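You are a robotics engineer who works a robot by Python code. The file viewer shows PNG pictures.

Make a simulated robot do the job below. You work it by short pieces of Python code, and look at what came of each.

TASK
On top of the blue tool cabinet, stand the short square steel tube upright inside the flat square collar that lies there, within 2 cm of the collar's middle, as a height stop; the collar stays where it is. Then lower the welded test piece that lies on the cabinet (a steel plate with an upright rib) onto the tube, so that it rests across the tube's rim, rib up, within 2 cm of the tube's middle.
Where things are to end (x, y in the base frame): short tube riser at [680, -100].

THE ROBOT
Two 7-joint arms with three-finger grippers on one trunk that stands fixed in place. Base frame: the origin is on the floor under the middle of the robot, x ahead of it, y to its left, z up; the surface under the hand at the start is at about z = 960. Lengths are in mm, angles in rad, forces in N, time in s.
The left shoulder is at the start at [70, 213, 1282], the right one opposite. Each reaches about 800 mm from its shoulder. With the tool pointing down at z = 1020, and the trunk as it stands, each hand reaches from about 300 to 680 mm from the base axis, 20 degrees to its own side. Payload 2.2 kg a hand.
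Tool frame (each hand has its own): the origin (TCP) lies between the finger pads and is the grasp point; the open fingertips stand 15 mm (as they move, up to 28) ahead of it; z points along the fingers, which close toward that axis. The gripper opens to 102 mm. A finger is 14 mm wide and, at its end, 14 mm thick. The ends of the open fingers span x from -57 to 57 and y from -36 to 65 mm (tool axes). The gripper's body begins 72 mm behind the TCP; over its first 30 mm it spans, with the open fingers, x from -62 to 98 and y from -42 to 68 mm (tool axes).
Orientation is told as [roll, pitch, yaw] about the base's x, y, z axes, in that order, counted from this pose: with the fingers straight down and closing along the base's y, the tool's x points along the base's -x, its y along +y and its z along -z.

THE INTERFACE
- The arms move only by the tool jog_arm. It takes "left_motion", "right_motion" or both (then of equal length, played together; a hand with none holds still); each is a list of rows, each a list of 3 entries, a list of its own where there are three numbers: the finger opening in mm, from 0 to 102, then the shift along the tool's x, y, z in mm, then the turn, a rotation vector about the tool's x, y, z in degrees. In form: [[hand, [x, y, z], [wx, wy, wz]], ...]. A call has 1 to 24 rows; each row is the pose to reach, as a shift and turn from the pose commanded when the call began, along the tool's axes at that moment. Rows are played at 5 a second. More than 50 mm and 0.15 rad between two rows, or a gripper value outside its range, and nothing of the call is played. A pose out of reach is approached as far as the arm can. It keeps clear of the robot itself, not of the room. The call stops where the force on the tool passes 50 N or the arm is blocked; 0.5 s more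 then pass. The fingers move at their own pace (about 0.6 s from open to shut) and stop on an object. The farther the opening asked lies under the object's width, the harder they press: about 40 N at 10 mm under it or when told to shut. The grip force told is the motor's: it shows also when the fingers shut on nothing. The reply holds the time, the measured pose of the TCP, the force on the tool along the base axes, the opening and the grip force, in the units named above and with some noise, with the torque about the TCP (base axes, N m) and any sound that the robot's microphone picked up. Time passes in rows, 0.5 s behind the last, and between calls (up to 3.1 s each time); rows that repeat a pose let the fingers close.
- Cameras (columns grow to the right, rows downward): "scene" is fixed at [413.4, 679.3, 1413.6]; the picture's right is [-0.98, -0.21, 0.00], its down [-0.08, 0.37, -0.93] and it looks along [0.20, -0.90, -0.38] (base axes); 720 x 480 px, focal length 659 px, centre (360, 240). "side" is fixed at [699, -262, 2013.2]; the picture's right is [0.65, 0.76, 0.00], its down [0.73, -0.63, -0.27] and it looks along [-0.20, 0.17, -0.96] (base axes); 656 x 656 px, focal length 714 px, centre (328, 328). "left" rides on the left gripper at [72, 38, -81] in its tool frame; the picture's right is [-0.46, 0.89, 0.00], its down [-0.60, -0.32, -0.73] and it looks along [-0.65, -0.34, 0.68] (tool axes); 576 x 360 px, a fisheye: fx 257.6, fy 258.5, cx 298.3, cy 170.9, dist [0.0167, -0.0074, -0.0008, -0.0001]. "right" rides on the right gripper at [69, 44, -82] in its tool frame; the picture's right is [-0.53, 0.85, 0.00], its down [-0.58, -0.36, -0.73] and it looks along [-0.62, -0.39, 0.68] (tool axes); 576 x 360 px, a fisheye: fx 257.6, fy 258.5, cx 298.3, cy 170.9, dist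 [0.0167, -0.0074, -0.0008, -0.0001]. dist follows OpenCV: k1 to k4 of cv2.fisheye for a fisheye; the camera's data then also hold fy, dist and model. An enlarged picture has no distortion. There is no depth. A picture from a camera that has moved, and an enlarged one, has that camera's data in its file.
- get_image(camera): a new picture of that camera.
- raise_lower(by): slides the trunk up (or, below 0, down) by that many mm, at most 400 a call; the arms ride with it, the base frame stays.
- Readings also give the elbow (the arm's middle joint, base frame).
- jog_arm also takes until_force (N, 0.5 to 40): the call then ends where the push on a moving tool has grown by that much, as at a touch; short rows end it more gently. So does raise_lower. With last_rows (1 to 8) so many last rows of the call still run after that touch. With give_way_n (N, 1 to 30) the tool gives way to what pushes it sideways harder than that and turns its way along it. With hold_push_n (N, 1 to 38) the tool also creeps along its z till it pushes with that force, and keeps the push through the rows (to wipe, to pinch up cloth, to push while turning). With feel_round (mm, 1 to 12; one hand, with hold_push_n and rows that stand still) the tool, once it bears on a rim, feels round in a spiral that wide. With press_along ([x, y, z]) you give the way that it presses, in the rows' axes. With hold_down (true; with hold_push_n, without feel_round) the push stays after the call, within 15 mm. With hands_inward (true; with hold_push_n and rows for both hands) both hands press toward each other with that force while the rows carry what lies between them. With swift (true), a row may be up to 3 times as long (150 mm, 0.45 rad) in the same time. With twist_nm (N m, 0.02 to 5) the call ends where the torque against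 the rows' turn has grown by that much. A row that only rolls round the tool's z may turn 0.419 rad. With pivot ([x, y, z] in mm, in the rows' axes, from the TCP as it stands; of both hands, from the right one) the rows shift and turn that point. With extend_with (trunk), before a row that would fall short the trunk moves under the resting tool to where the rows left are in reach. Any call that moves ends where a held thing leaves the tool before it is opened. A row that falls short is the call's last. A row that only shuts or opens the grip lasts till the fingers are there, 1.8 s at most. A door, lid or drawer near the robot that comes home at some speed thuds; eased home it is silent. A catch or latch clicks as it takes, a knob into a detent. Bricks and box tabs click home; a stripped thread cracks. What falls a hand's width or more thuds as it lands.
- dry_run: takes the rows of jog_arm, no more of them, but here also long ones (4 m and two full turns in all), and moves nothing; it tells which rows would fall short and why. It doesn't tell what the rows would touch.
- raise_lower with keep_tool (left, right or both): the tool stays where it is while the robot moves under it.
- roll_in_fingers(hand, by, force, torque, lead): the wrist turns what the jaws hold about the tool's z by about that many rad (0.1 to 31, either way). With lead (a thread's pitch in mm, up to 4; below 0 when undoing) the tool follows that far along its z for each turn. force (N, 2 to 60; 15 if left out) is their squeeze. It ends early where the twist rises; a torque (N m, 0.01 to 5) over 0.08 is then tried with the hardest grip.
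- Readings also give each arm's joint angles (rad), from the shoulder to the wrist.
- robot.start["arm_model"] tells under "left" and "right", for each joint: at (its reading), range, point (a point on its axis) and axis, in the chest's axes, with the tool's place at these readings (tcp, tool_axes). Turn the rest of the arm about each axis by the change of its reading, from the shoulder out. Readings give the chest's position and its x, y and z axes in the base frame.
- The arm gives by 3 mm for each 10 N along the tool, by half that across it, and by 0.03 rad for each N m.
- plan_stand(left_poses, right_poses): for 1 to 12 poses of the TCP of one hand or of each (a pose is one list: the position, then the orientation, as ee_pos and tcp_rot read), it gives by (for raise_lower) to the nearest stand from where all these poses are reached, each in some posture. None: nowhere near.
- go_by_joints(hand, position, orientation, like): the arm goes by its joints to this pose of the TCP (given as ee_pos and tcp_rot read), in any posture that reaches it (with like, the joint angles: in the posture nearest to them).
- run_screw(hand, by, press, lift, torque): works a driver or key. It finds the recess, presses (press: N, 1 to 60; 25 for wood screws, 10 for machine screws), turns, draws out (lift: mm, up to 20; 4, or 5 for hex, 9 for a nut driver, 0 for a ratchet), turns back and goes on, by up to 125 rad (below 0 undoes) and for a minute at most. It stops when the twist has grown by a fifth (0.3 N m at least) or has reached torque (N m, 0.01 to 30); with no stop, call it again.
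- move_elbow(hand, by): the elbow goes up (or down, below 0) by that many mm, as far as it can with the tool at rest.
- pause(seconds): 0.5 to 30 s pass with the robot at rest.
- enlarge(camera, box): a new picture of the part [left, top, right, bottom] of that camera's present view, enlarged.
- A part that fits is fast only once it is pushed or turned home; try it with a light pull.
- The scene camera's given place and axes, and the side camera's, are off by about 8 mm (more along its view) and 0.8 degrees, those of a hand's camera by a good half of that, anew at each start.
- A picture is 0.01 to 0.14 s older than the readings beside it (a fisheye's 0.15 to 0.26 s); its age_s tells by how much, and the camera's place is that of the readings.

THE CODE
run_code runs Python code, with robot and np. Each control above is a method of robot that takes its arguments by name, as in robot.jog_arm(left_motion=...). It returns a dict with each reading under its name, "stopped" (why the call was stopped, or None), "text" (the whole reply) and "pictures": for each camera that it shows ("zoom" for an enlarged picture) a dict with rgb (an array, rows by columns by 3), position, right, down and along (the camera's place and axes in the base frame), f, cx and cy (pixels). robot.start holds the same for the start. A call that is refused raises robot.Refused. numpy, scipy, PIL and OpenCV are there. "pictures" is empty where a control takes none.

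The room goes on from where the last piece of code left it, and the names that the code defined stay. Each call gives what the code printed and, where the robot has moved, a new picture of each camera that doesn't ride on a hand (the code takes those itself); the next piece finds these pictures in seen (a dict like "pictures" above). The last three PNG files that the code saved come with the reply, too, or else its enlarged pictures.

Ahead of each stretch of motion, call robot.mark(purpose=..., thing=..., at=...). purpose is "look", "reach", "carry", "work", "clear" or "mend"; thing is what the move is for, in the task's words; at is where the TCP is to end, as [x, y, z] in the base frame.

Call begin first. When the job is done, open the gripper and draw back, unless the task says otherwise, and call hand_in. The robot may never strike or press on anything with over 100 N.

Request:
begin()

```text
The code runs in /workdir/runs/start0.
clock: 0.0
left_ee_pos: [450.9, 92.2, 1289.5]
left_tcp_rot: [-0.002, 0.0, 0.002]
left_contact_force: [0.1, 0.0, -0.2]
left_wrist_torque: [-0.02, 0.0, -0.01]
left_width: 99.7
left_finger_force: 0.1
left_joint angles: [2.126, 0.469, -1.613, 1.545, 2.066, -1.787, 1.122]
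left_elbow: [310.0, 323.4, 1432.2]
right_ee_pos: [422.9, -313.3, 1212.7]
right_tcp_rot: [0.0, 0.0, -0.001]
right_contact_force: [-0.4, 0.1, 0.8]
right_wrist_torque: [-0.01, 0.04, -0.01]
right_width: 99.6
right_finger_force: 0.0
right_joint angles: [1.63, 1.108, -1.155, 1.855, -1.401, 2.011, -2.349]
right_elbow: [224.2, -471.8, 1301.0]
trunk travel left (down, up): [-819.0, 121.0]
chest position: [-0.3, -1.3, 1281.8]
chest axes: [[1.0, 0.0, 0.0], [0.0, 1.0, 0.0], [0.0, 0.0, 1.0]]
at 0 s; pictures: scene, side
```

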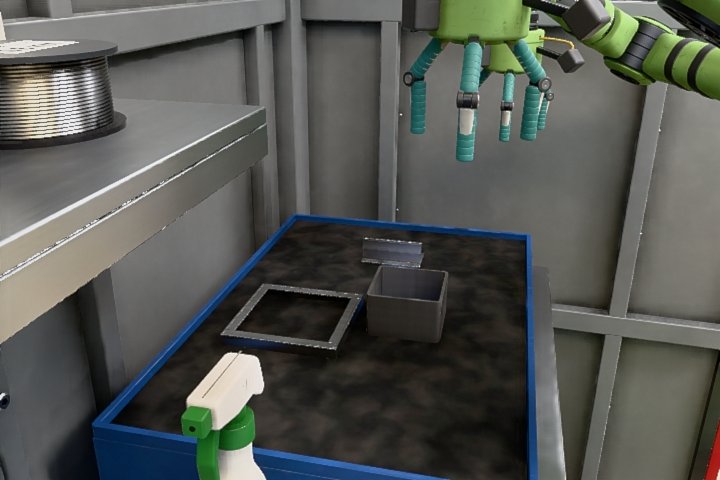

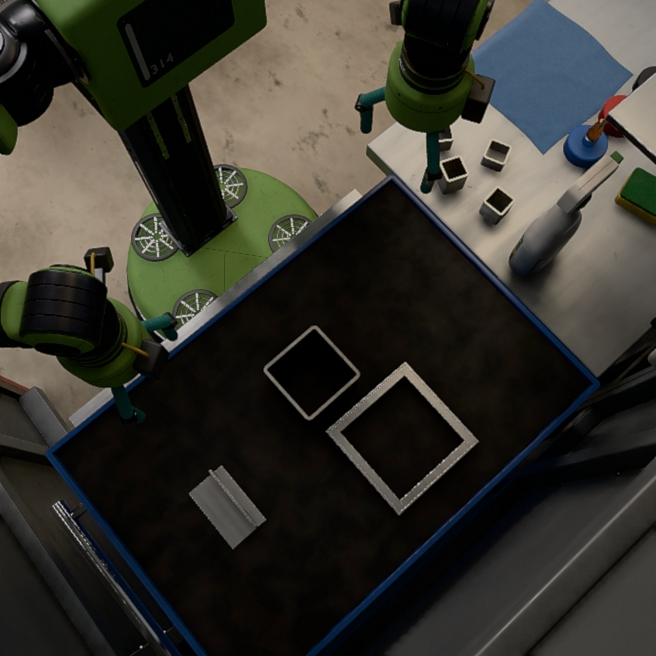

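```python
from PIL import Image
import json
print(robot.start.keys())
print(robot.start['arm_model'])
P=robot.start['pictures']
for k,v in P.items(): print(k,{a:b for a,b in v.items() if a!='rgb'})
z1=robot.enlarge(camera='side',box=[250,310,490,530])['pictures']['zoom']
z2=robot.enlarge(camera='scene',box=[200,210,470,370])['pictures']['zoom']
z3=robot.enlarge(camera='side',box=[170,450,290,570])['pictures']['zoom']
for z in (z1,z2,z3): print(z['rgb'].shape,{a:b for a,b in z.items() if a!='rgb'})
Image.fromarray(z1['rgb']).save('z1.png');Image.fromarray(z2['rgb']).save('z2.png');Image.fromarray(z3['rgb']).save('z3.png')
```

```text
dict_keys(['stopped', 'text', 'clock', 'left_ee_pos', 'left_tcp_rot', 'left_contact_force', 'left_wrist_torque', 'left_width', 'left_finger_force', 'left_joint angles', 'left_elbow', 'right_ee_pos', 'right_tcp_rot', 'right_contact_force', 'right_wrist_torque', 'right_width', 'right_finger_force', 'right_joint angles', 'right_elbow', 'trunk travel left (down, up)', 'chest position', 'chest axes', 'pictures', 'arm_model'])
{'left': {'at': [2.12564, 0.46949, -1.61216, 1.54444, 2.06612, -1.78669, 1.12137], 'range': [[-1.15192, 2.96706], [-0.40143, 2.56563], [-2.56563, 2.56563], [0.03491, 2.51327], [-2.86234, 2.86234], [-2.00713, 2.00713], [-3.00197, 3.00197]], 'point': [[70.0, 146.2, 0.0], [70.0, 213.3, 0.0], [138.6, 254.2, 42.5], [310.3, 324.1, 147.5], [369.7, 259.5, 180.0], [450.3, 93.1, 220.8], [450.3, 93.1, 165.8]], 'axis': [[0.0, -1.0, 0.0], [-0.5268, 0.0, 0.85], [-0.758, -0.4525, -0.4698], [0.5105, 0.0369, -0.8591], [-0.4259, 0.8788, -0.2153], [-0.8999, -0.4361, -0.0001], [-0.0006, 0.0008, 1.0]], 'slides': [False, False, False, False, False, False, False], 'tcp': [450.4, 93.0, 7.3], 'tool_axes': [[-1.0, -0.0019, -0.0006], [-0.0019, 1.0, -0.0008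], [0.0006, -0.0008, -1.0]]}, 'right': {'at': [1.63014, 1.10759, -1.15593, 1.85581, -1.40167, 2.00992, -2.34991], 'range': [[-1.15192, 2.96706], [-0.40143, 2.56563], [-2.56563, 2.56563], [0.03491, 2.51327], [-2.86234, 2.86234], [-2.00713, 2.00713], [-3.00197, 3.00197]], 'point': [[70.0, -146.2, 0.0], [70.0, -213.3, 0.0], [110.4, -294.2, 2.4], [227.3, -471.4, 20.9], [302.7, -435.4, 63.2], [423.1, -313.5, 143.7], [423.1, -313.5, 88.7]], 'axis': [[0.0, -1.0, 0.0], [0.0593, 0.0, -0.9982], [0.446, -0.8947, 0.0265], [-0.4142, -0.1801, 0.8922], [0.636, 0.644, 0.4252], [-0.7116, 0.7026, 0.0001], [-0.0001, 0.0001, -1.0]], 'slides': [False, False, False, False, False, False, False], 'tcp': [423.1, -313.4, -69.8], 'tool_axes': [[-1.0, 0.0, 0.0001], [0.0, 1.0, 0.0001], [-0.0001, 0.0001, -1.0]]}}
scene {'position': array([ 413.4,  679.3, 1413.6]), 'right': array([-0.977 , -0.2132,  0.    ]), 'down': array([-0.0804,  0.3686, -0.9261]), 'along': array([ 0.1974, -0.9048, -0.3772]), 'f': 659.4, 'cx': 360.0, 'cy': 240.0, 'age_s': 0.059}
right {'position': array([ 353.5, -268.9, 1293.2]), 'right': array([5.349e-01, 8.449e-01, 7.000e-04]), 'down': array([ 0.5761, -0.3654,  0.7312]), 'along': array([ 0.6181, -0.3907, -0.6822]), 'f': 257.6, 'cx': 298.3, 'cy': 170.9, 'fy': 258.5, 'dist': array([ 0.0167, -0.0074, -0.0008, -0.0001]), 'model': 'fisheye', 'age_s': 0.225}
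left {'position': array([ 378.2,  131.2, 1370.7]), 'right': array([ 4.631e-01,  8.863e-01, -4.000e-04]), 'down': array([ 0.6054, -0.3159,  0.7306]), 'along': array([ 0.6474, -0.3385, -0.6828]), 'f': 257.6, 'cx': 298.3, 'cy': 170.9, 'fy': 258.5, 'dist': array([ 0.0167, -0.0074, -0.0008, -0.0001]), 'model': 'fisheye', 'age_s': 0.184}
side {'position': array([ 699. , -262. , 2013.2]), 'right': array([0.6543, 0.7563, 0.    ]), 'down': array([ 0.729 , -0.6307, -0.2661]), 'along': array([-0.2013,  0.1741, -0.9639]), 'f': 713.8, 'cx': 328.0, 'cy': 328.0, 'age_s': 0.066}
(656, 656, 3) {'position': array([ 699. , -262. , 2013.2]), 'right': array([0.6543, 0.7563, 0.    ]), 'down': array([ 0.729 , -0.6307, -0.2661]), 'along': array([-0.2013,  0.1741, -0.9639]), 'f': 1951.0, 'cx': 213.2, 'cy': 76.5, 'age_s': 0.066}
(480, 720, 3) {'position': array([ 413.4,  679.3, 1413.6]), 'right': array([-0.977 , -0.2132,  0.    ]), 'down': array([-0.0804,  0.3686, -0.9261]), 'along': array([ 0.1974, -0.9048, -0.3772]), 'f': 1758.4, 'cx': 426.7, 'cy': 106.7, 'age_s': 0.059}
(656, 656, 3) {'position': array([ 699. , -262. , 2013.2]), 'right': array([0.6543, 0.7563, 0.    ]), 'down': array([ 0.729 , -0.6307, -0.2661]), 'along': array([-0.2013,  0.1741, -0.9639]), 'f': 3901.9, 'cx': 863.7, 'cy': -666.9, 'age_s': 0.066}
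at 0 s; pictures: z1.png, z2.png, z3.png
```

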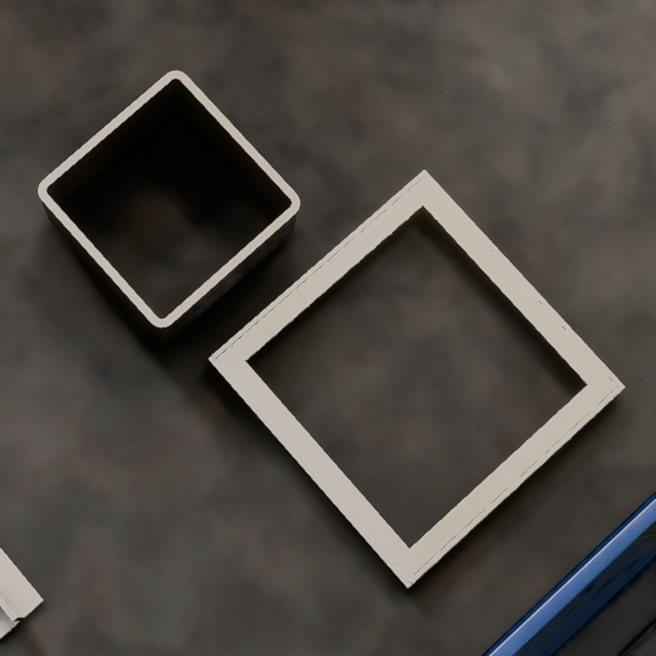

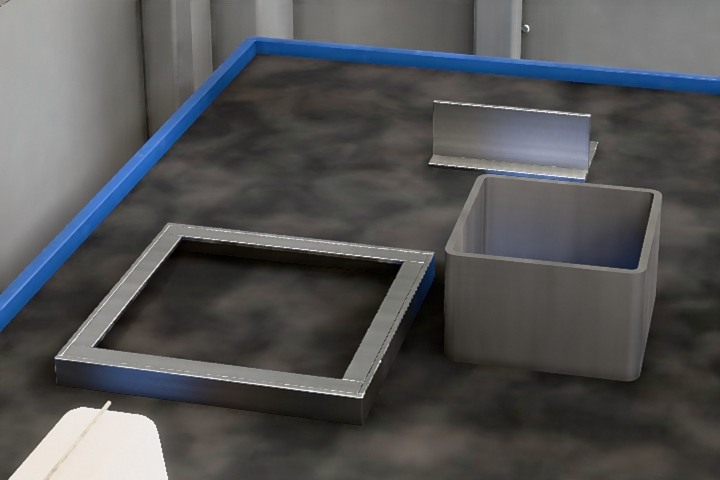

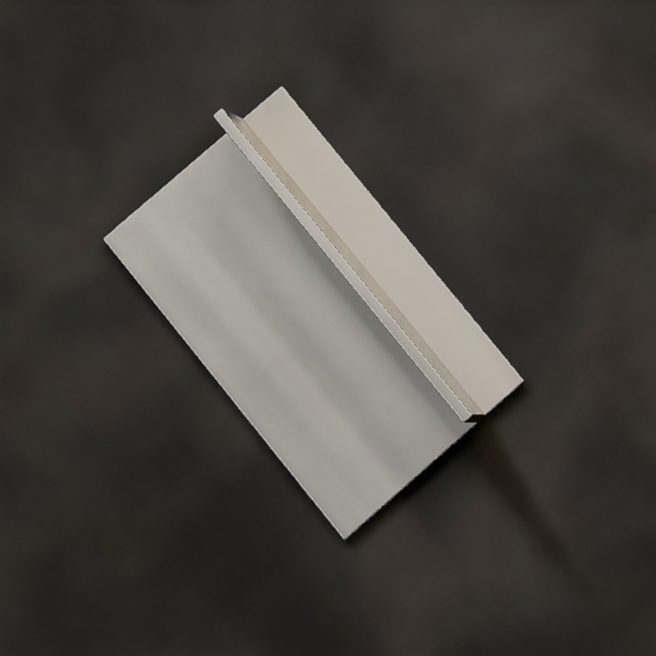

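```python
import cv2
def ray(c,u,v):
    if c.get('model')=='fisheye':
        K=np.array([[c['f'],0,c['cx']],[0,c['fy'],c['cy']],[0,0,1.]])
        p=cv2.fisheye.undistortPoints(np.array([[[u,v]]],float),K,np.array(c['dist'],float))[0,0]
        x,y=p
    else:
        x=(u-c['cx'])/c['f'];y=(v-c['cy'])/c.get('fy',c['f'])
    d=np.array(c['along'])+x*np.array(c['right'])+y*np.array(c['down'])
    return np.array(c['position'],float),d/np.linalg.norm(d)
def onz(c,u,v,z):
    o,d=ray(c,u,v);return o+d*(z-o[2])/d[2]
def tri(*obs):
    A=np.zeros((3,3));b=np.zeros(3);rs=[]
    for c,u,v in obs:
        o,d=ray(c,u,v);M=np.eye(3)-np.outer(d,d);A+=M;b+=M@o;rs.append((o,M))
    p=np.linalg.solve(A,b);return p,[np.linalg.norm(M@(p-o)) for o,M in rs]
def proj(c,p):
    q=np.array(p,float)-c['position'];x,y,z=q@c['right'],q@c['down'],q@c['along']
    if c.get('model')=='fisheye':
        r=np.hypot(x,y);t=np.arctan2(r,z);k=c['dist'];td=t*(1+k[0]*t**2+k[1]*t**4+k[2]*t**6+k[3]*t**8)
        return np.array([c['cx']+c['f']*td*x/r,c['cy']+c['fy']*td*y/r])
    return np.array([c['cx']+c['f']*x/z,c['cy']+c.get('fy',c['f'])*y/z])
np.set_printoptions(precision=1,suppress=True)
print('collar')
for a,b in [((425,170),(363,393)),((624,387),(55,357)),((409,587),(168,223)),((209,359),(434,253))]:
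    print(tri((z1,*a),(z2,*b)))
print('collar inner')
for a,b in [((423,206),(343,379)),((587,385),(93,346)),((410,548),(182,236)),((245,361),(403,262))]:
    print(tri((z1,*a),(z2,*b)))
print('tube')
for a,b in [((176,66),(645,275)),((304,203),(442,253)),((163,331),(480,173)),((34,190),(664,190))]:
    print(tri((z1,*a),(z2,*b)))
print('piece')
for a,b in [((283,87),(585,177)),((523,381),(429,163)),((219,112),(591,114)),((469,419),(434,101)),((104,239),(598,142))]:
    print(tri((z3,*a),(z2,*b)))
for h in ('left','right'):
    im=P[h]['rgb'];Image.fromarray(im).resize((1152,720),Image.LANCZOS).save(h+'.png')
```

```text
collar
(array([597.3, -21.1, 971.8]), [np.float64(0.0632469296713527), np.float64(0.06324692967135259)])
(array([753.5, -20.9, 972.1]), [np.float64(0.24967896927932376), np.float64(0.24967896927952554)])
(array([ 753.4, -176.8,  971.4]), [np.float64(1.2689279258365718), np.float64(1.2689279258364017)])
(array([ 597. , -177.6,  968.6]), [np.float64(0.785377339102972), np.float64(0.7853773391030109)])
collar inner
(array([611. , -35. , 969.6]), [np.float64(0.22045951179093332), np.float64(0.22045951179103598)])
(array([739.7, -35.1, 972.1]), [np.float64(0.013253083189634429), np.float64(0.013253083189446716)])
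(array([ 739.6, -163. ,  971.2]), [np.float64(0.8856494229319078), np.float64(0.8856494229319481)])
(array([ 610.9, -163.6,  968.5]), [np.float64(0.22867003855799536), np.float64(0.2286700385582746)])
tube
(array([ 472.5,  -92.4, 1012.3]), [np.float64(0.14414116294436216), np.float64(0.14414116294431717)])
(array([ 573.4,  -90.5, 1014.4]), [np.float64(0.16530118807705815), np.float64(0.16530118807731278)])
(array([ 574.5, -189.9, 1014.1]), [np.float64(1.4632090770099953), np.float64(1.4632090770097699)])
(array([ 473.7, -192.8, 1012.3]), [np.float64(1.5255367212191904), np.float64(1.5255367212190496)])
piece
(array([ 532.7, -325.2,  955.5]), [np.float64(1.928670058701597), np.float64(1.928670058701741)])
(array([ 633.1, -325.1,  955.8]), [np.float64(2.0007011395317416), np.float64(2.0007011395315835)])
(array([ 532.3, -339.5,  992.6]), [np.float64(2.2179426821451647), np.float64(2.217942682145063)])
(array([ 633.2, -339.2,  992.9]), [np.float64(2.3438895252324823), np.float64(2.3438895252325875)])
(array([ 532.2, -385.9,  953.9]), [np.float64(2.121888346152911), np.float64(2.1218883461528177)])
at 0 s; pictures: left.png, right.png
```

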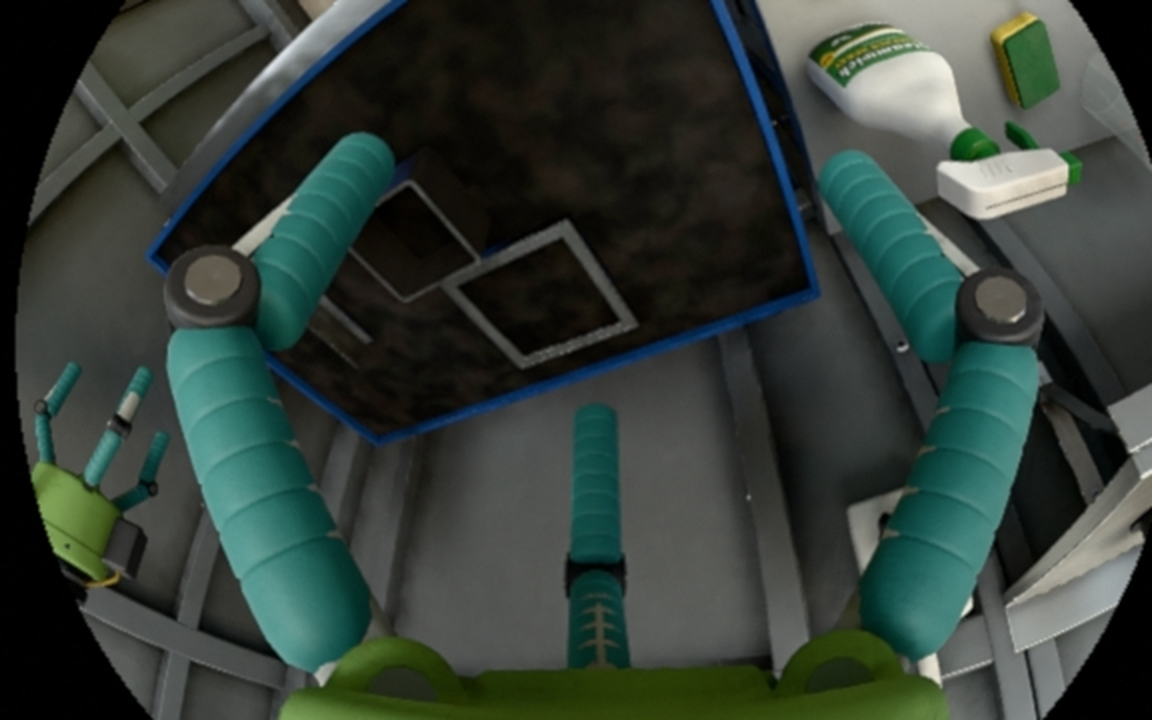

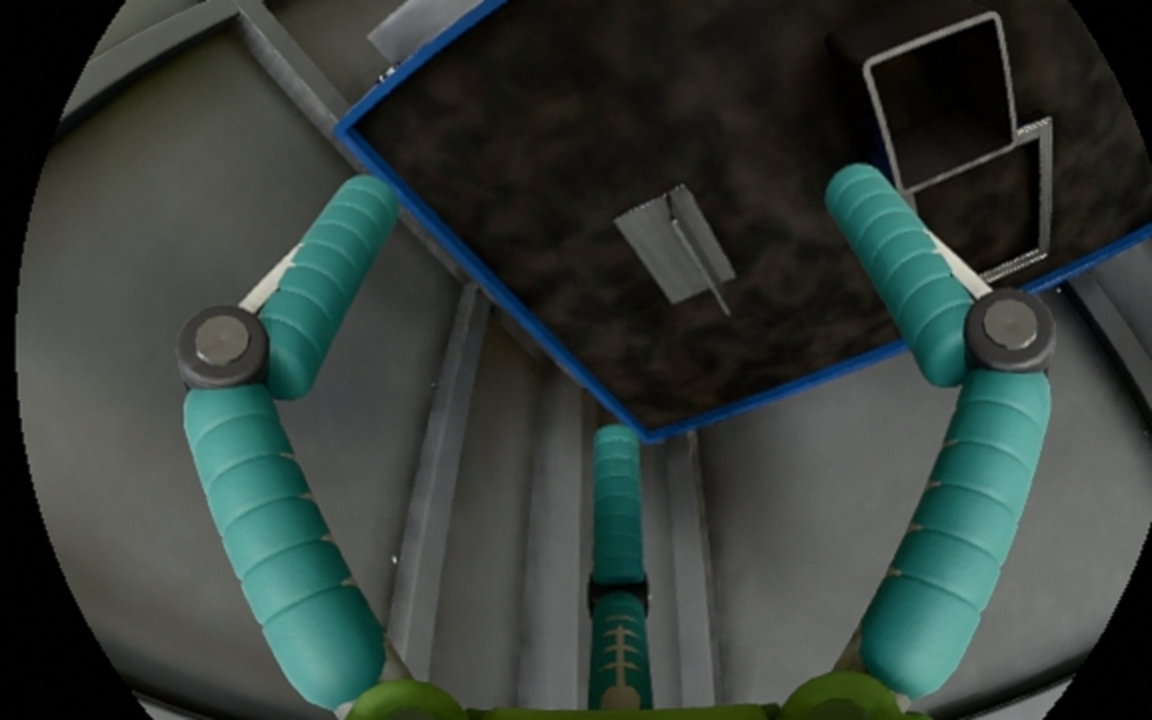

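```python
def zoom(cam,box,name=None):
    z=robot.enlarge(camera=cam,box=box)['pictures']['zoom']
    if name: Image.fromarray(z['rgb']).save(name+'.png')
    return z
z4=zoom('scene',[380,0,620,170],'z4')
z5=zoom('right',[400,0,560,150],'z5')
z6=zoom('right',[290,80,390,170],'z6')
for z in (z4,z5,z6): print(z['rgb'].shape,{a:b for a,b in z.items() if a!='rgb'})
```

```text
(480, 720, 3) {'position': array([ 413.4,  679.3, 1413.6]), 'right': array([-1. , -0.2,  0. ]), 'down': array([-0.1,  0.4, -0.9]), 'along': array([ 0.2, -0.9, -0.4]), 'f': 1861.8, 'cx': -35.3, 'cy': 677.6, 'age_s': 0.059}
(576, 576, 3) {'position': array([ 353.5, -268.9, 1293.2]), 'right': array([0.5, 0.8, 0. ]), 'down': array([ 0.6, -0.4,  0.7]), 'along': array([ 0.6, -0.4, -0.7]), 'f': 279.7, 'cx': -24.0, 'cy': 599.7, 'age_s': 0.225}
(576, 576, 3) {'position': array([ 353.5, -268.9, 1293.2]), 'right': array([0.5, 0.8, 0. ]), 'down': array([ 0.6, -0.4,  0.7]), 'along': array([ 0.6, -0.4, -0.7]), 'f': 1368.5, 'cx': 45.8, 'cy': 552.2, 'age_s': 0.225}
at 0 s; pictures: z4.png, z5.png, z6.png
```

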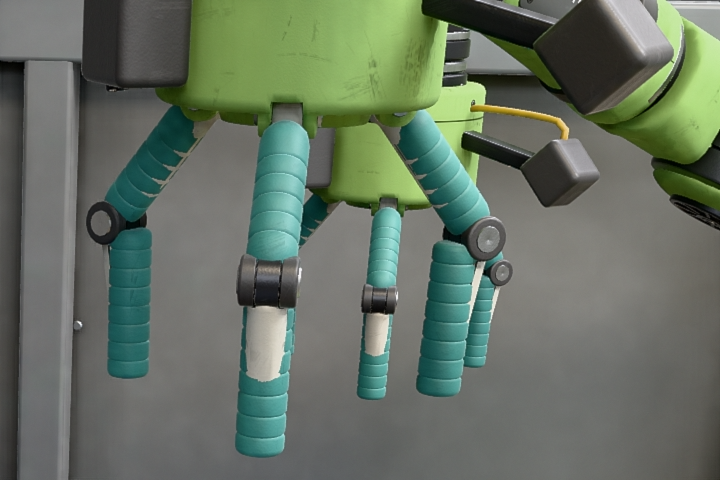

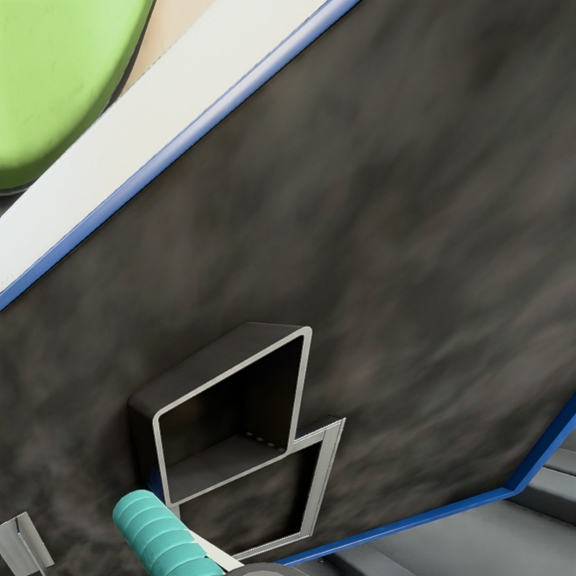

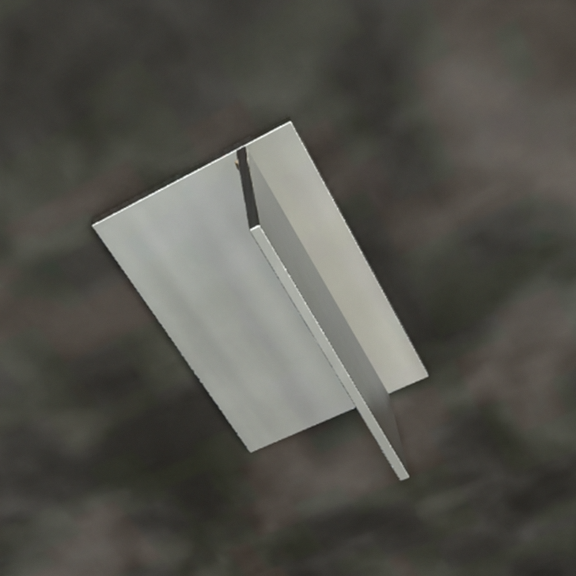

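```python
np.set_printoptions(precision=3,suppress=True)
z7=zoom('left',[170,70,330,195],'z7')
z8=zoom('side',[60,280,220,440],'z8')
z9=zoom('side',[340,60,500,220],'z9')
for z in (z7,z8,z9): print(z['rgb'].shape,{a:b for a,b in z.items() if a!='rgb'})
```

```text
(576, 576, 3) {'position': array([ 378.2,  131.2, 1370.7]), 'right': array([ 0.463,  0.886, -0.   ]), 'down': array([ 0.605, -0.316,  0.731]), 'along': array([ 0.647, -0.339, -0.683]), 'f': 818.8, 'cx': 469.2, 'cy': 430.2, 'age_s': 0.184}
(656, 656, 3) {'position': array([ 699. , -262. , 2013.2]), 'right': array([0.654, 0.756, 0.   ]), 'down': array([ 0.729, -0.631, -0.266]), 'along': array([-0.201,  0.174, -0.964]), 'f': 2926.5, 'cx': 1098.8, 'cy': 196.8, 'age_s': 0.066}
(656, 656, 3) {'position': array([ 699. , -262. , 2013.2]), 'right': array([0.654, 0.756, 0.   ]), 'down': array([ 0.729, -0.631, -0.266]), 'along': array([-0.201,  0.174, -0.964]), 'f': 2926.5, 'cx': -49.2, 'cy': 1098.8, 'age_s': 0.066}
at 0 s; pictures: z7.png, z8.png, z9.png
```

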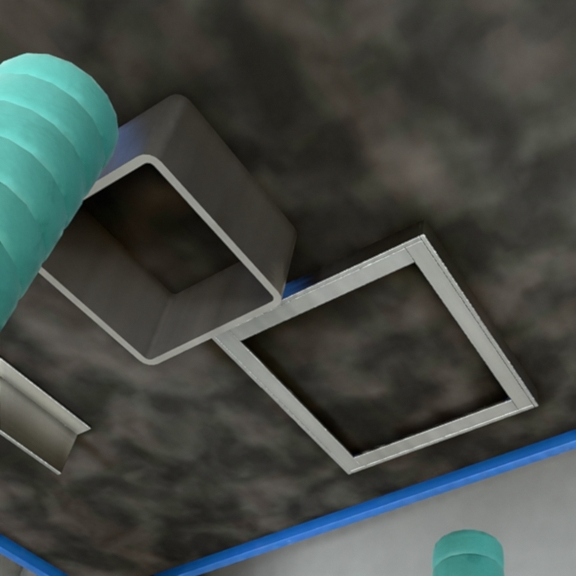

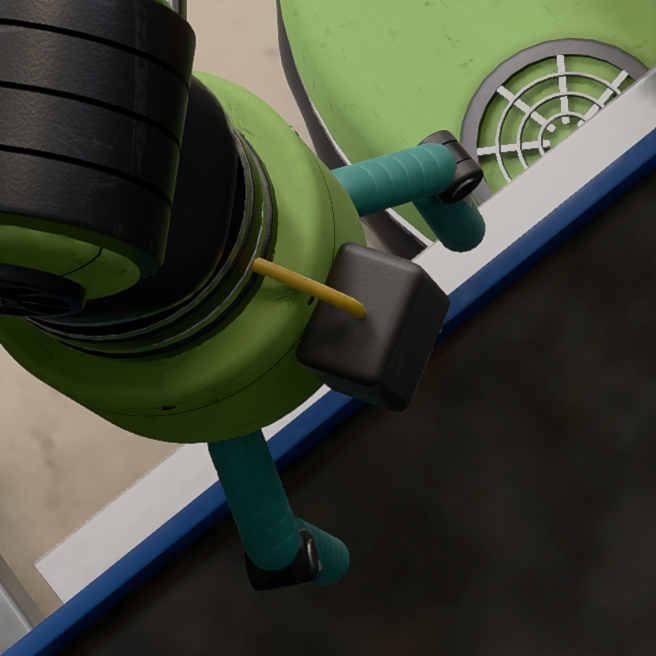

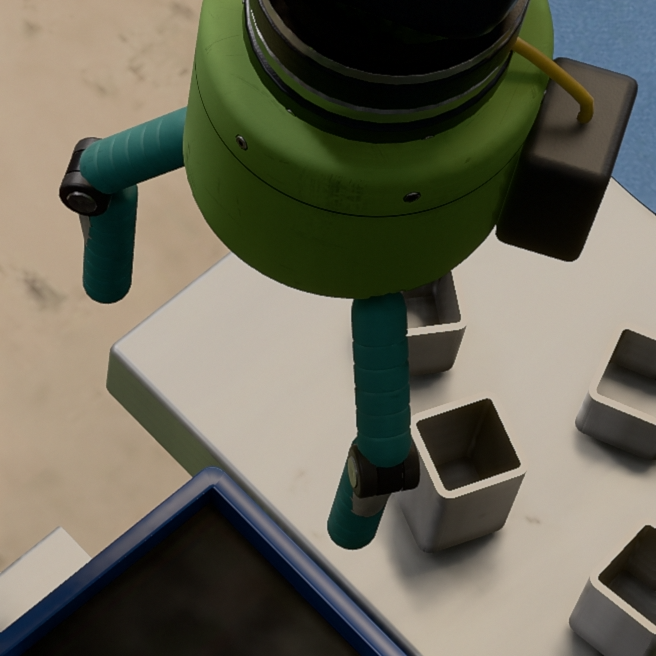

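```python
from scipy.spatial.transform import Rotation as Rot
from scipy.optimize import least_squares
R0=np.diag([-1.,1,-1])
def Rof(rpy): return Rot.from_euler('xyz',rpy).as_matrix()@R0
def rpyof(R): return Rot.from_matrix(R@R0.T).as_euler('xyz')
S=robot.start
def tips(h,r=S):
    R=Rof(r[h+'_tcp_rot']);p=np.array(r[h+'_ee_pos'])
    return [p+R@np.array(t) for t in [(0,57,14),(49.4,-28.5,14),(-49.4,-28.5,14)]]
for z,n in [(z1,'side'),(z2,'scene'),(z3,'side'),(z4,'scene'),(z5,'right'),(z6,'right'),(z7,'left'),(z8,'side'),(z9,'side')]: z['name']=n
for n in P: P[n]['name']=n
L=tips('left');Rr=tips('right')
known=[(z4,260,447,L[0]),(z4,438,387,L[1]),(z4,128,369,L[2]),(z4,372,394,Rr[0]),(z4,475,362,Rr[1]),(z9,107,283,L[1]),(z9,352,526,L[2]),(z8,465,231,Rr[0]),(z8,328,563,Rr[2])]
for c,u,v,p in known: print(c['name'],(u,v),proj(c,p))
obs={
'c0':[(z1,425,170),(z2,363,393),(z7,424,234),(z5,346,418)],
'c1':[(z1,624,387),(z2,55,357),(z7,538,406),(z5,312,536)],
'c2':[(z1,409,587),(z2,168,223),(z7,349,474)],
'c3':[(z1,209,359),(z2,434,253)],
'i0':[(z1,423,206),(z2,343,379),(z7,415,263)],
'i1':[(z1,587,385),(z2,93,346),(z7,511,399)],
'i2':[(z1,410,548),(z2,182,236),(z7,353,456)],
'i3':[(z1,245,361),(z2,403,262),(z7,241,341)],
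't0':[(z1,176,66),(z2,645,275),(z7,151,151),(z5,313,323)],
't1':[(z1,304,203),(z2,442,253),(z7,286,301),(z5,292,454)],
't2':[(z1,163,331),(z2,480,173),(z7,150,367)],
't3':[(z1,34,190),(z2,664,190),(z5,152,412)],
'p0':[(z3,283,87),(z2,585,177),(z6,291,122)],
'p1':[(z3,523,381),(z2,429,163),(z6,428,376),(z7,91,429)],
'p2':[(z3,344,540),(z6,250,452)],
'p3':[(z3,104,239),(z2,598,142),(z6,92,225)],
'r0':[(z3,219,112),(z2,591,114),(z6,255,228)],
'r1':[(z3,469,419),(z2,434,101),(z6,405,478),(z7,60,473)],
}
cams=['scene','side','left','right']
def adj(c,x):
    i=cams.index(c['name']);d=x[6*i:6*i+6]
    M=np.array([c['right'],c['down'],c['along']]).T
    U,_,Vt=np.linalg.svd(M);M=U@Vt
    M2=M@Rot.from_rotvec(np.radians(d[3:])).as_matrix()
    e=dict(c);e['position']=np.array(c['position'])+M@d[:3];e['right'],e['down'],e['along']=M2.T
    return e
def solve(obs,known,groups):
    names=list(obs)
    x0=np.concatenate([np.zeros(24)]+[tri(*obs[n])[0] for n in names])
    def res(x):
        r=[]
        for i,n in enumerate(cams):
            s=1 if i<2 else .6
            r+=list(x[6*i:6*i+3]/(np.array([5,5,8])*s))+list(x[6*i+3:6*i+6]/(.5*s))
        cache={}
        def A(c):
            if id(c) not in cache: cache[id(c)]=adj(c,x)
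            return cache[id(c)]
        pts={n:x[24+3*k:27+3*k] for k,n in enumerate(names)}
        for n in names:
            for c,u,v in obs[n]:
                e=A(c);dist=np.linalg.norm(pts[n]-e['position'])
                sg=np.hypot(1.0,0.5*c['f']/dist)
                r+=list((proj(e,pts[n])-(u,v))/sg)
        for c,u,v,p in known:
            e=A(c);dist=np.linalg.norm(p-e['position'])
            r+=list((proj(e,p)-(u,v))/(1.3*c['f']/dist))
        for g in groups:
            zz=np.array([pts[n][2] for n in g]);r+=list((zz-zz.mean())/.3)
        return np.array(r)
    s=least_squares(res,x0)
    return s.x,{n:s.x[24+3*k:27+3*k] for k,n in enumerate(names)},s
groups=[['c0','c1','c2','c3','i0','i1','i2','i3'],['t0','t1','t2','t3'],['p0','p1','p2','p3'],['r0','r1']]
X,pts,s=solve(obs,known,groups)
np.set_printoptions(precision=2,suppress=True)
print(X[:24].reshape(4,6),s.cost,len(s.fun))
for n in pts: print(n,pts[n])
for g in 'citp': print(g,np.mean([pts[g+str(i)] for i in range(4)],0))
```

```text
scene (260, 447) [228.849 434.466]
scene (438, 387) [402.946 376.434]
scene (128, 369) [102.288 362.326]
scene (372, 394) [345.547 383.928]
scene (475, 362) [444.047 352.437]
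side (107, 283) [133.321 300.003]
side (352, 526) [372.568 540.876]
side (465, 231) [485.778 238.205]
side (328, 563) [350.946 561.573]
[[-3.2  -1.11  8.72  0.21 -0.41 -0.61]
 [-0.03  0.92  4.55 -0.11  0.42  0.23]
 [-2.14  2.7   7.25 -0.41 -0.13  0.27]
 [-3.54 -2.18  7.68  0.   -0.16 -0.55]] 27.01769171880619 176
c0 [604.7  -19.37 976.32]
c1 [759.77 -19.3  976.16]
c2 [ 759.88 -173.97  976.15]
c3 [ 604.9  -174.09  976.07]
i0 [618.49 -33.13 976.08]
i1 [745.88 -33.22 976.12]
i2 [ 745.84 -160.31  976.07]
i3 [ 618.63 -160.33  976.04]
t0 [ 482.42  -89.96 1020.41]
t1 [ 581.29  -88.25 1020.48]
t2 [ 582.79 -186.63 1020.53]
t3 [ 482.94 -188.41 1020.41]
p0 [ 541.84 -319.56  963.95]
p1 [ 640.98 -319.81  963.87]
p2 [ 640.92 -379.39  963.89]
p3 [ 541.57 -379.04  963.85]
r0 [ 541.66 -333.65 1000.77]
r1 [ 641.05 -333.74 1000.63]
c [682.31 -96.68 976.17]
i [682.21 -96.75 976.08]
t [ 532.36 -138.31 1020.46]
p [ 591.33 -349.45  963.89]
at 0 s; pictures: none, as the robot has not moved
```

```python
def Rt(tilt,yaw): return Rot.from_euler('xyz',[0,-np.radians(tilt),np.radians(yaw)]).as_matrix()@R0
cmd={'p':np.array([423.0,-313.4,1212.4]),'R':Rof([0,0,0]),'w':100.}
def rows_of(poses):
    out=[]
    for p,R,w in poses:
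        out.append([float(w),[float(a) for a in cmd['R'].T@(np.array(p)-cmd['p'])],[float(a) for a in np.degrees(Rot.from_matrix(cmd['R'].T@R).as_rotvec())]])
    return out
for tilt in (12,18,22):
    poses=[([505,-190,1086],Rt(tilt,1),50),([528,-190,1015],Rt(tilt,1),50),([540,-185,1065],Rt(tilt,1),0),([677,-149,1060],Rt(tilt,0),0),([677,-149,1015],Rt(tilt,0),0),([655,-149,1085],Rt(tilt,0),50),([565,-338,1070],Rt(tilt,0),50),([586,-338,998],Rt(tilt,0),50),([590,-330,1090],Rt(tilt,0),0),([672,-90,1090],Rt(tilt,27),0),([672,-90,1058],Rt(tilt,27),0)]
    r=robot.dry_run(right_motion=rows_of(poses));print(tilt,r['text'])
    print(robot.plan_stand(right_poses=[list(map(float,p))+list(map(float,rpyof(R))) for p,R,w in poses])['text'])
```

```text
12 right hand would fall short: row 10, 11 (row 10: joint 7 at its end (1 is at the shoulder); short by 25.0 mm and 0.052 rad; another posture of the arm reaches the last pose; with extend_with the robot looks for a place from which the rows are in reach)
by: None
18 every row is in reach
by: 0.0
22 every row is in reach
by: 0.0
at 0 s; pictures: scene, side
```

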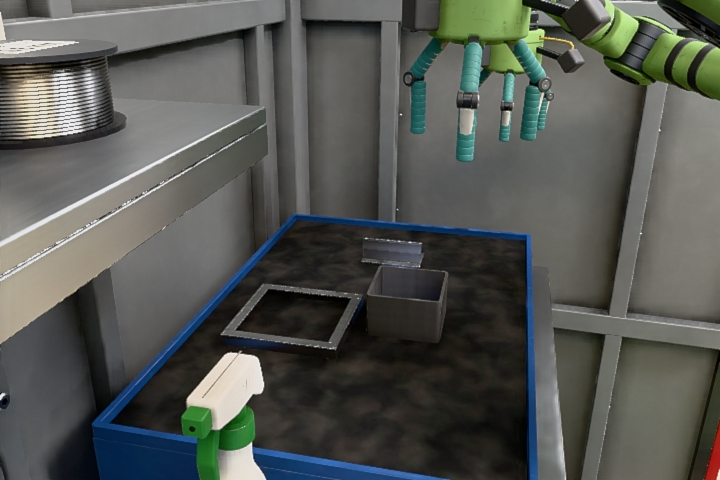

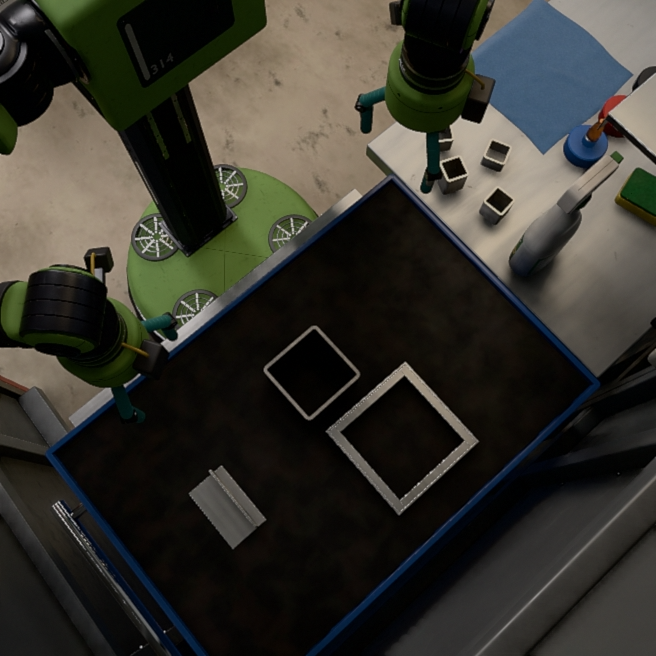

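```python
from scipy.interpolate import BSpline
from scipy.spatial.transform import Slerp
def path(ctrl,R,w,n,wspan=(0,1),rspan=(0,1)):
    C=np.array([cmd['p']]+[np.array(c,float) for c in ctrl]);k=min(2,len(C)-1)
    kn=np.r_[[0]*k,np.linspace(0,1,len(C)-k+1),[1]*k]
    q=BSpline(kn,C,k)(np.linspace(0,1,400));sl=np.r_[0,np.cumsum(np.linalg.norm(np.diff(q,axis=0),axis=1))]
    S_=Slerp([0,1],Rot.from_matrix([cmd['R'],R]));out=[]
    for i in range(1,n+1):
        t=i/n;s=t*t*(3-2*t)
        p=np.array([np.interp(s*sl[-1],sl,q[:,j]) for j in range(3)])
        a=np.clip((s-wspan[0])/(wspan[1]-wspan[0]),0,1);b=np.clip((s-rspan[0])/(rspan[1]-rspan[0]),0,1)
        out.append((p,S_(b).as_matrix(),cmd['w']+(w-cmd['w'])*a))
    return out
def show(r):
    print('stopped',r['stopped'])
    for k in r:
        if k.startswith('right_') or k in('clock','chest position') or 'sound' in k: print(k,r[k])
def play(poses,**kw):
    global last
    r=robot.jog_arm(right_motion=rows_of(poses),**kw);last=r
    if r['stopped'] is None: cmd.update(p=np.array(poses[-1][0],float),R=poses[-1][1],w=poses[-1][2])
    else: cmd.update(p=np.array(r['right_ee_pos']),R=Rof(r['right_tcp_rot']));print(r['text'])
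    show(r);return r
Rg=Rt(18,1);G=np.array([528,-190,1015.]);pre=G-65*Rg[:,2]
robot.mark(purpose='reach',thing='short square steel tube',at=[float(a) for a in G])
r=play(path([pre+[-20,-12,60],pre],Rg,50,9))
r1=r
h1=robot.get_image(camera='right')['pictures']['right'];h1['name']='right'
Image.fromarray(h1['rgb']).resize((1152,720),Image.LANCZOS).save('h1.png');print(pre)
```

```text
stopped None
clock 2.2
right_ee_pos [508.3, -189.2, 1076.6]
right_tcp_rot [-0.001, -0.312, 0.019]
right_contact_force [-0.5, 0.0, -0.4]
right_wrist_torque [0.01, 0.03, 0.01]
right_width 49.3
right_finger_force 0.0
right_joint angles [1.452, 0.86, -1.431, 1.955, -1.897, 1.496, -2.073]
right_elbow [286.9, -422.1, 1258.8]
chest position [-0.1, -1.3, 1282.3]
[ 507.92 -190.35 1076.82]
at 2 s; pictures: scene, side, h1.png
```

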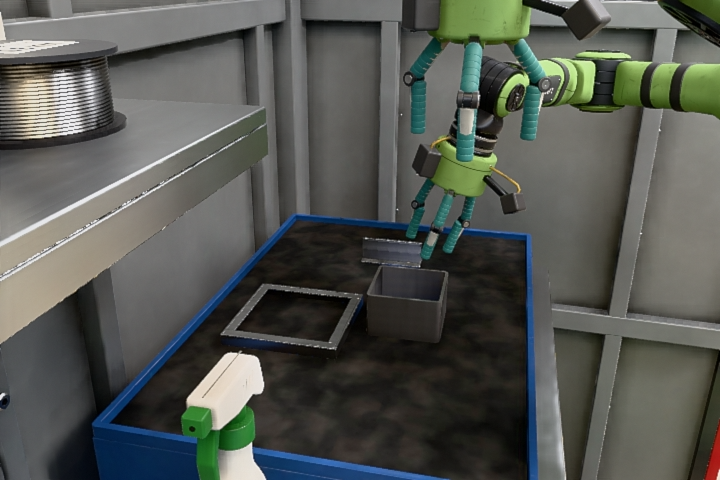

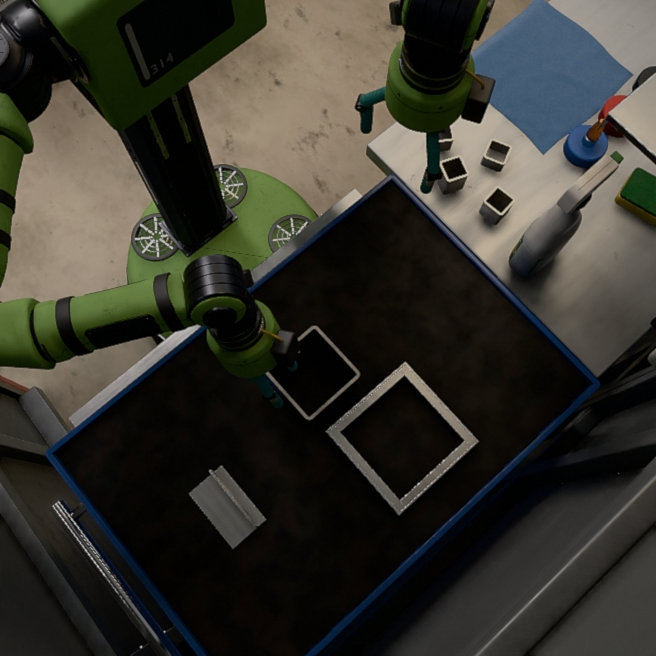

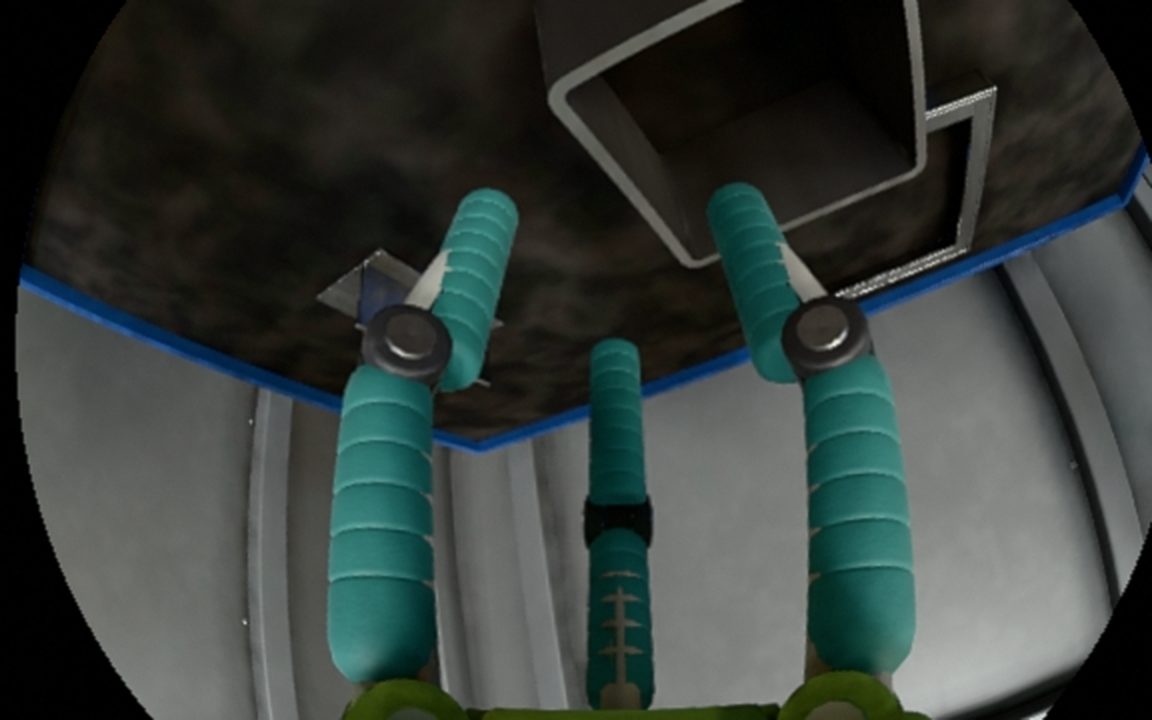

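```python
def zoom(cam,box,name=None):
    z=robot.enlarge(camera=cam,box=box)['pictures']['zoom'];z['name']=cam
    if name: Image.fromarray(z['rgb']).save(name+'.png')
    return z
za=zoom('scene',[350,170,500,350],'za')
zb=zoom('side',[230,310,370,450],'zb')
for n in ['t1','t2','t3','c0','i0','c1','p0','p3']: print(n,proj(adj(h1,X),pts[n])*2)
def tipsw(r,zt):
    R=Rof(r['right_tcp_rot']);p=np.array(r['right_ee_pos']);q=r['right_width']/2+7
    return [p+R@np.array(t) for t in [(0,q,zt),(.866*q,-q/2,zt),(-.866*q,-q/2,zt)]]
for t in tipsw(r1,26): print(t,proj(adj(za,X),t),proj(adj(zb,X),t),proj(adj(h1,X),t)*2)
```

```text
t1 [921.04 173.99]
t2 [684.47 274.53]
t3 [525.67  96.77]
c0 [993.47  88.46]
i0 [969.47 116.54]
c1 [966.77 250.69]
p0 [375.26 255.34]
p3 [310.32 302.42]
[ 515.69 -157.43 1051.83] [357.64 232.95] [295.62 267.84] [727.9  207.61]
[ 490.49 -205.39 1043.46] [415.64 217.21] [116.67 315.79] [491.84 212.25]
[ 542.66 -204.4  1060.28] [320.43 180.16] [230.53 437.1 ] [612.53 348.32]
at 2 s; pictures: za.png, zb.png
```

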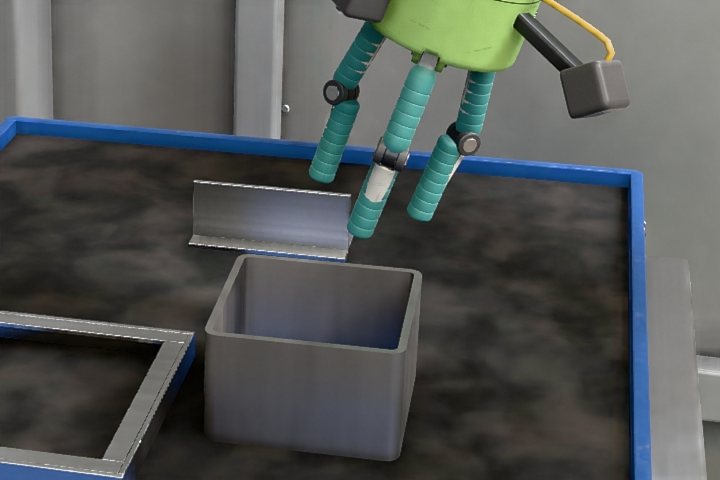

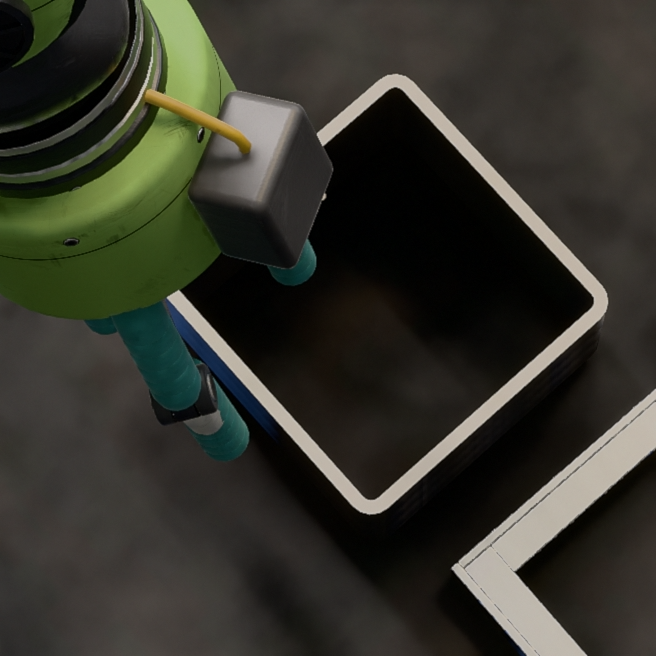

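```python
for n,(u,v) in dict(t1=(927,174),t2=(690,273),t3=(540,92),c0=(997,87),i0=(973,116),c1=(971,250),p0=(381,250),p3=(316,297)).items(): obs[n].append((h1,u/2,v/2))
T=tipsw(r1,25)
known+=[(za,361,231,T[0]),(za,420,213,T[1]),(za,323,176,T[2]),(zb,293,263,T[0]),(zb,226,438,T[2])]
X,pts,s=solve(obs,known,groups)
print(X[:24].reshape(4,6),s.cost,len(s.fun))
for n in pts: print(n,pts[n])
for g in 'citp': print(g,np.mean([pts[g+str(i)] for i in range(4)],0))
e=adj(za,X)
for zz in (958,960,962): print(zz,proj(e,[*pts['t0'][:2],zz]),proj(e,[*pts['t1'][:2],zz]))
```

```text
[[-2.9  -1.37  4.11  0.14 -0.51 -0.58]
 [-0.28 -0.51  0.09 -0.21  0.48  0.09]
 [-1.12  2.8   5.45 -0.4  -0.01  0.27]
 [-6.07 -1.19  8.    0.1   0.14 -0.55]] 41.61484863411161 202
c0 [605.66 -17.74 975.3 ]
c1 [761.62 -17.36 975.2 ]
c2 [ 762.09 -173.15  975.07]
c3 [ 606.3  -173.59  974.98]
i0 [619.67 -31.69 975.05]
i1 [747.77 -31.67 975.07]
i2 [ 747.94 -159.44  974.99]
i3 [ 620.03 -159.67  974.94]
t0 [ 482.82  -89.23 1019.33]
t1 [ 582.39  -87.23 1019.52]
t2 [ 584.06 -186.3  1019.49]
t3 [ 483.8  -188.1  1019.31]
p0 [ 543.18 -320.25  961.76]
p1 [ 642.92 -320.36  961.77]
p2 [ 642.94 -380.27  961.74]
p3 [ 543.03 -380.07  961.63]
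r0 [ 542.89 -334.58  999.08]
r1 [ 642.91 -334.39  998.97]
c [683.92 -95.46 975.14]
i [683.85 -95.62 975.01]
t [ 533.27 -137.71 1019.41]
p [ 593.02 -350.24  961.72]
958 [398.38 463.16] [202.3  441.22]
960 [398.59 459.67] [202.34 437.78]
962 [398.79 456.18] [202.38 434.34]
at 2 s; pictures: none, as the robot has not moved
```

```python
G=np.array([529.5,-189.8,1014.5])
ps=path([G],Rg,36,7,wspan=(0.4,1))
ps+=[(G,Rg,0)]*2
r=play(ps)
za=zoom('scene',[340,200,500,360],'za')
h2=robot.get_image(camera='right')['pictures']['right'];h2['name']='right'
Image.fromarray(h2['rgb']).resize((1152,720),Image.LANCZOS).save('h2.png')
```

```text
stopped None
clock 4.9
right_ee_pos [528.9, -190.9, 1014.4]
right_tcp_rot [0.001, -0.314, 0.015]
right_contact_force [-0.3, 1.9, 0.2]
right_mean force [-0.05, 1.55, 0.41]
right_wrist_torque [0.05, -0.03, -0.04]
right_width 6.5
right_finger_force 39.8
right_joint angles [1.34, 0.817, -1.487, 1.833, -2.012, 1.361, -2.112]
right_elbow [291.3, -414.5, 1233.0]
chest position [-0.2, -0.9, 1282.3]
at 5 s; pictures: scene, side, za.png, h2.png
```

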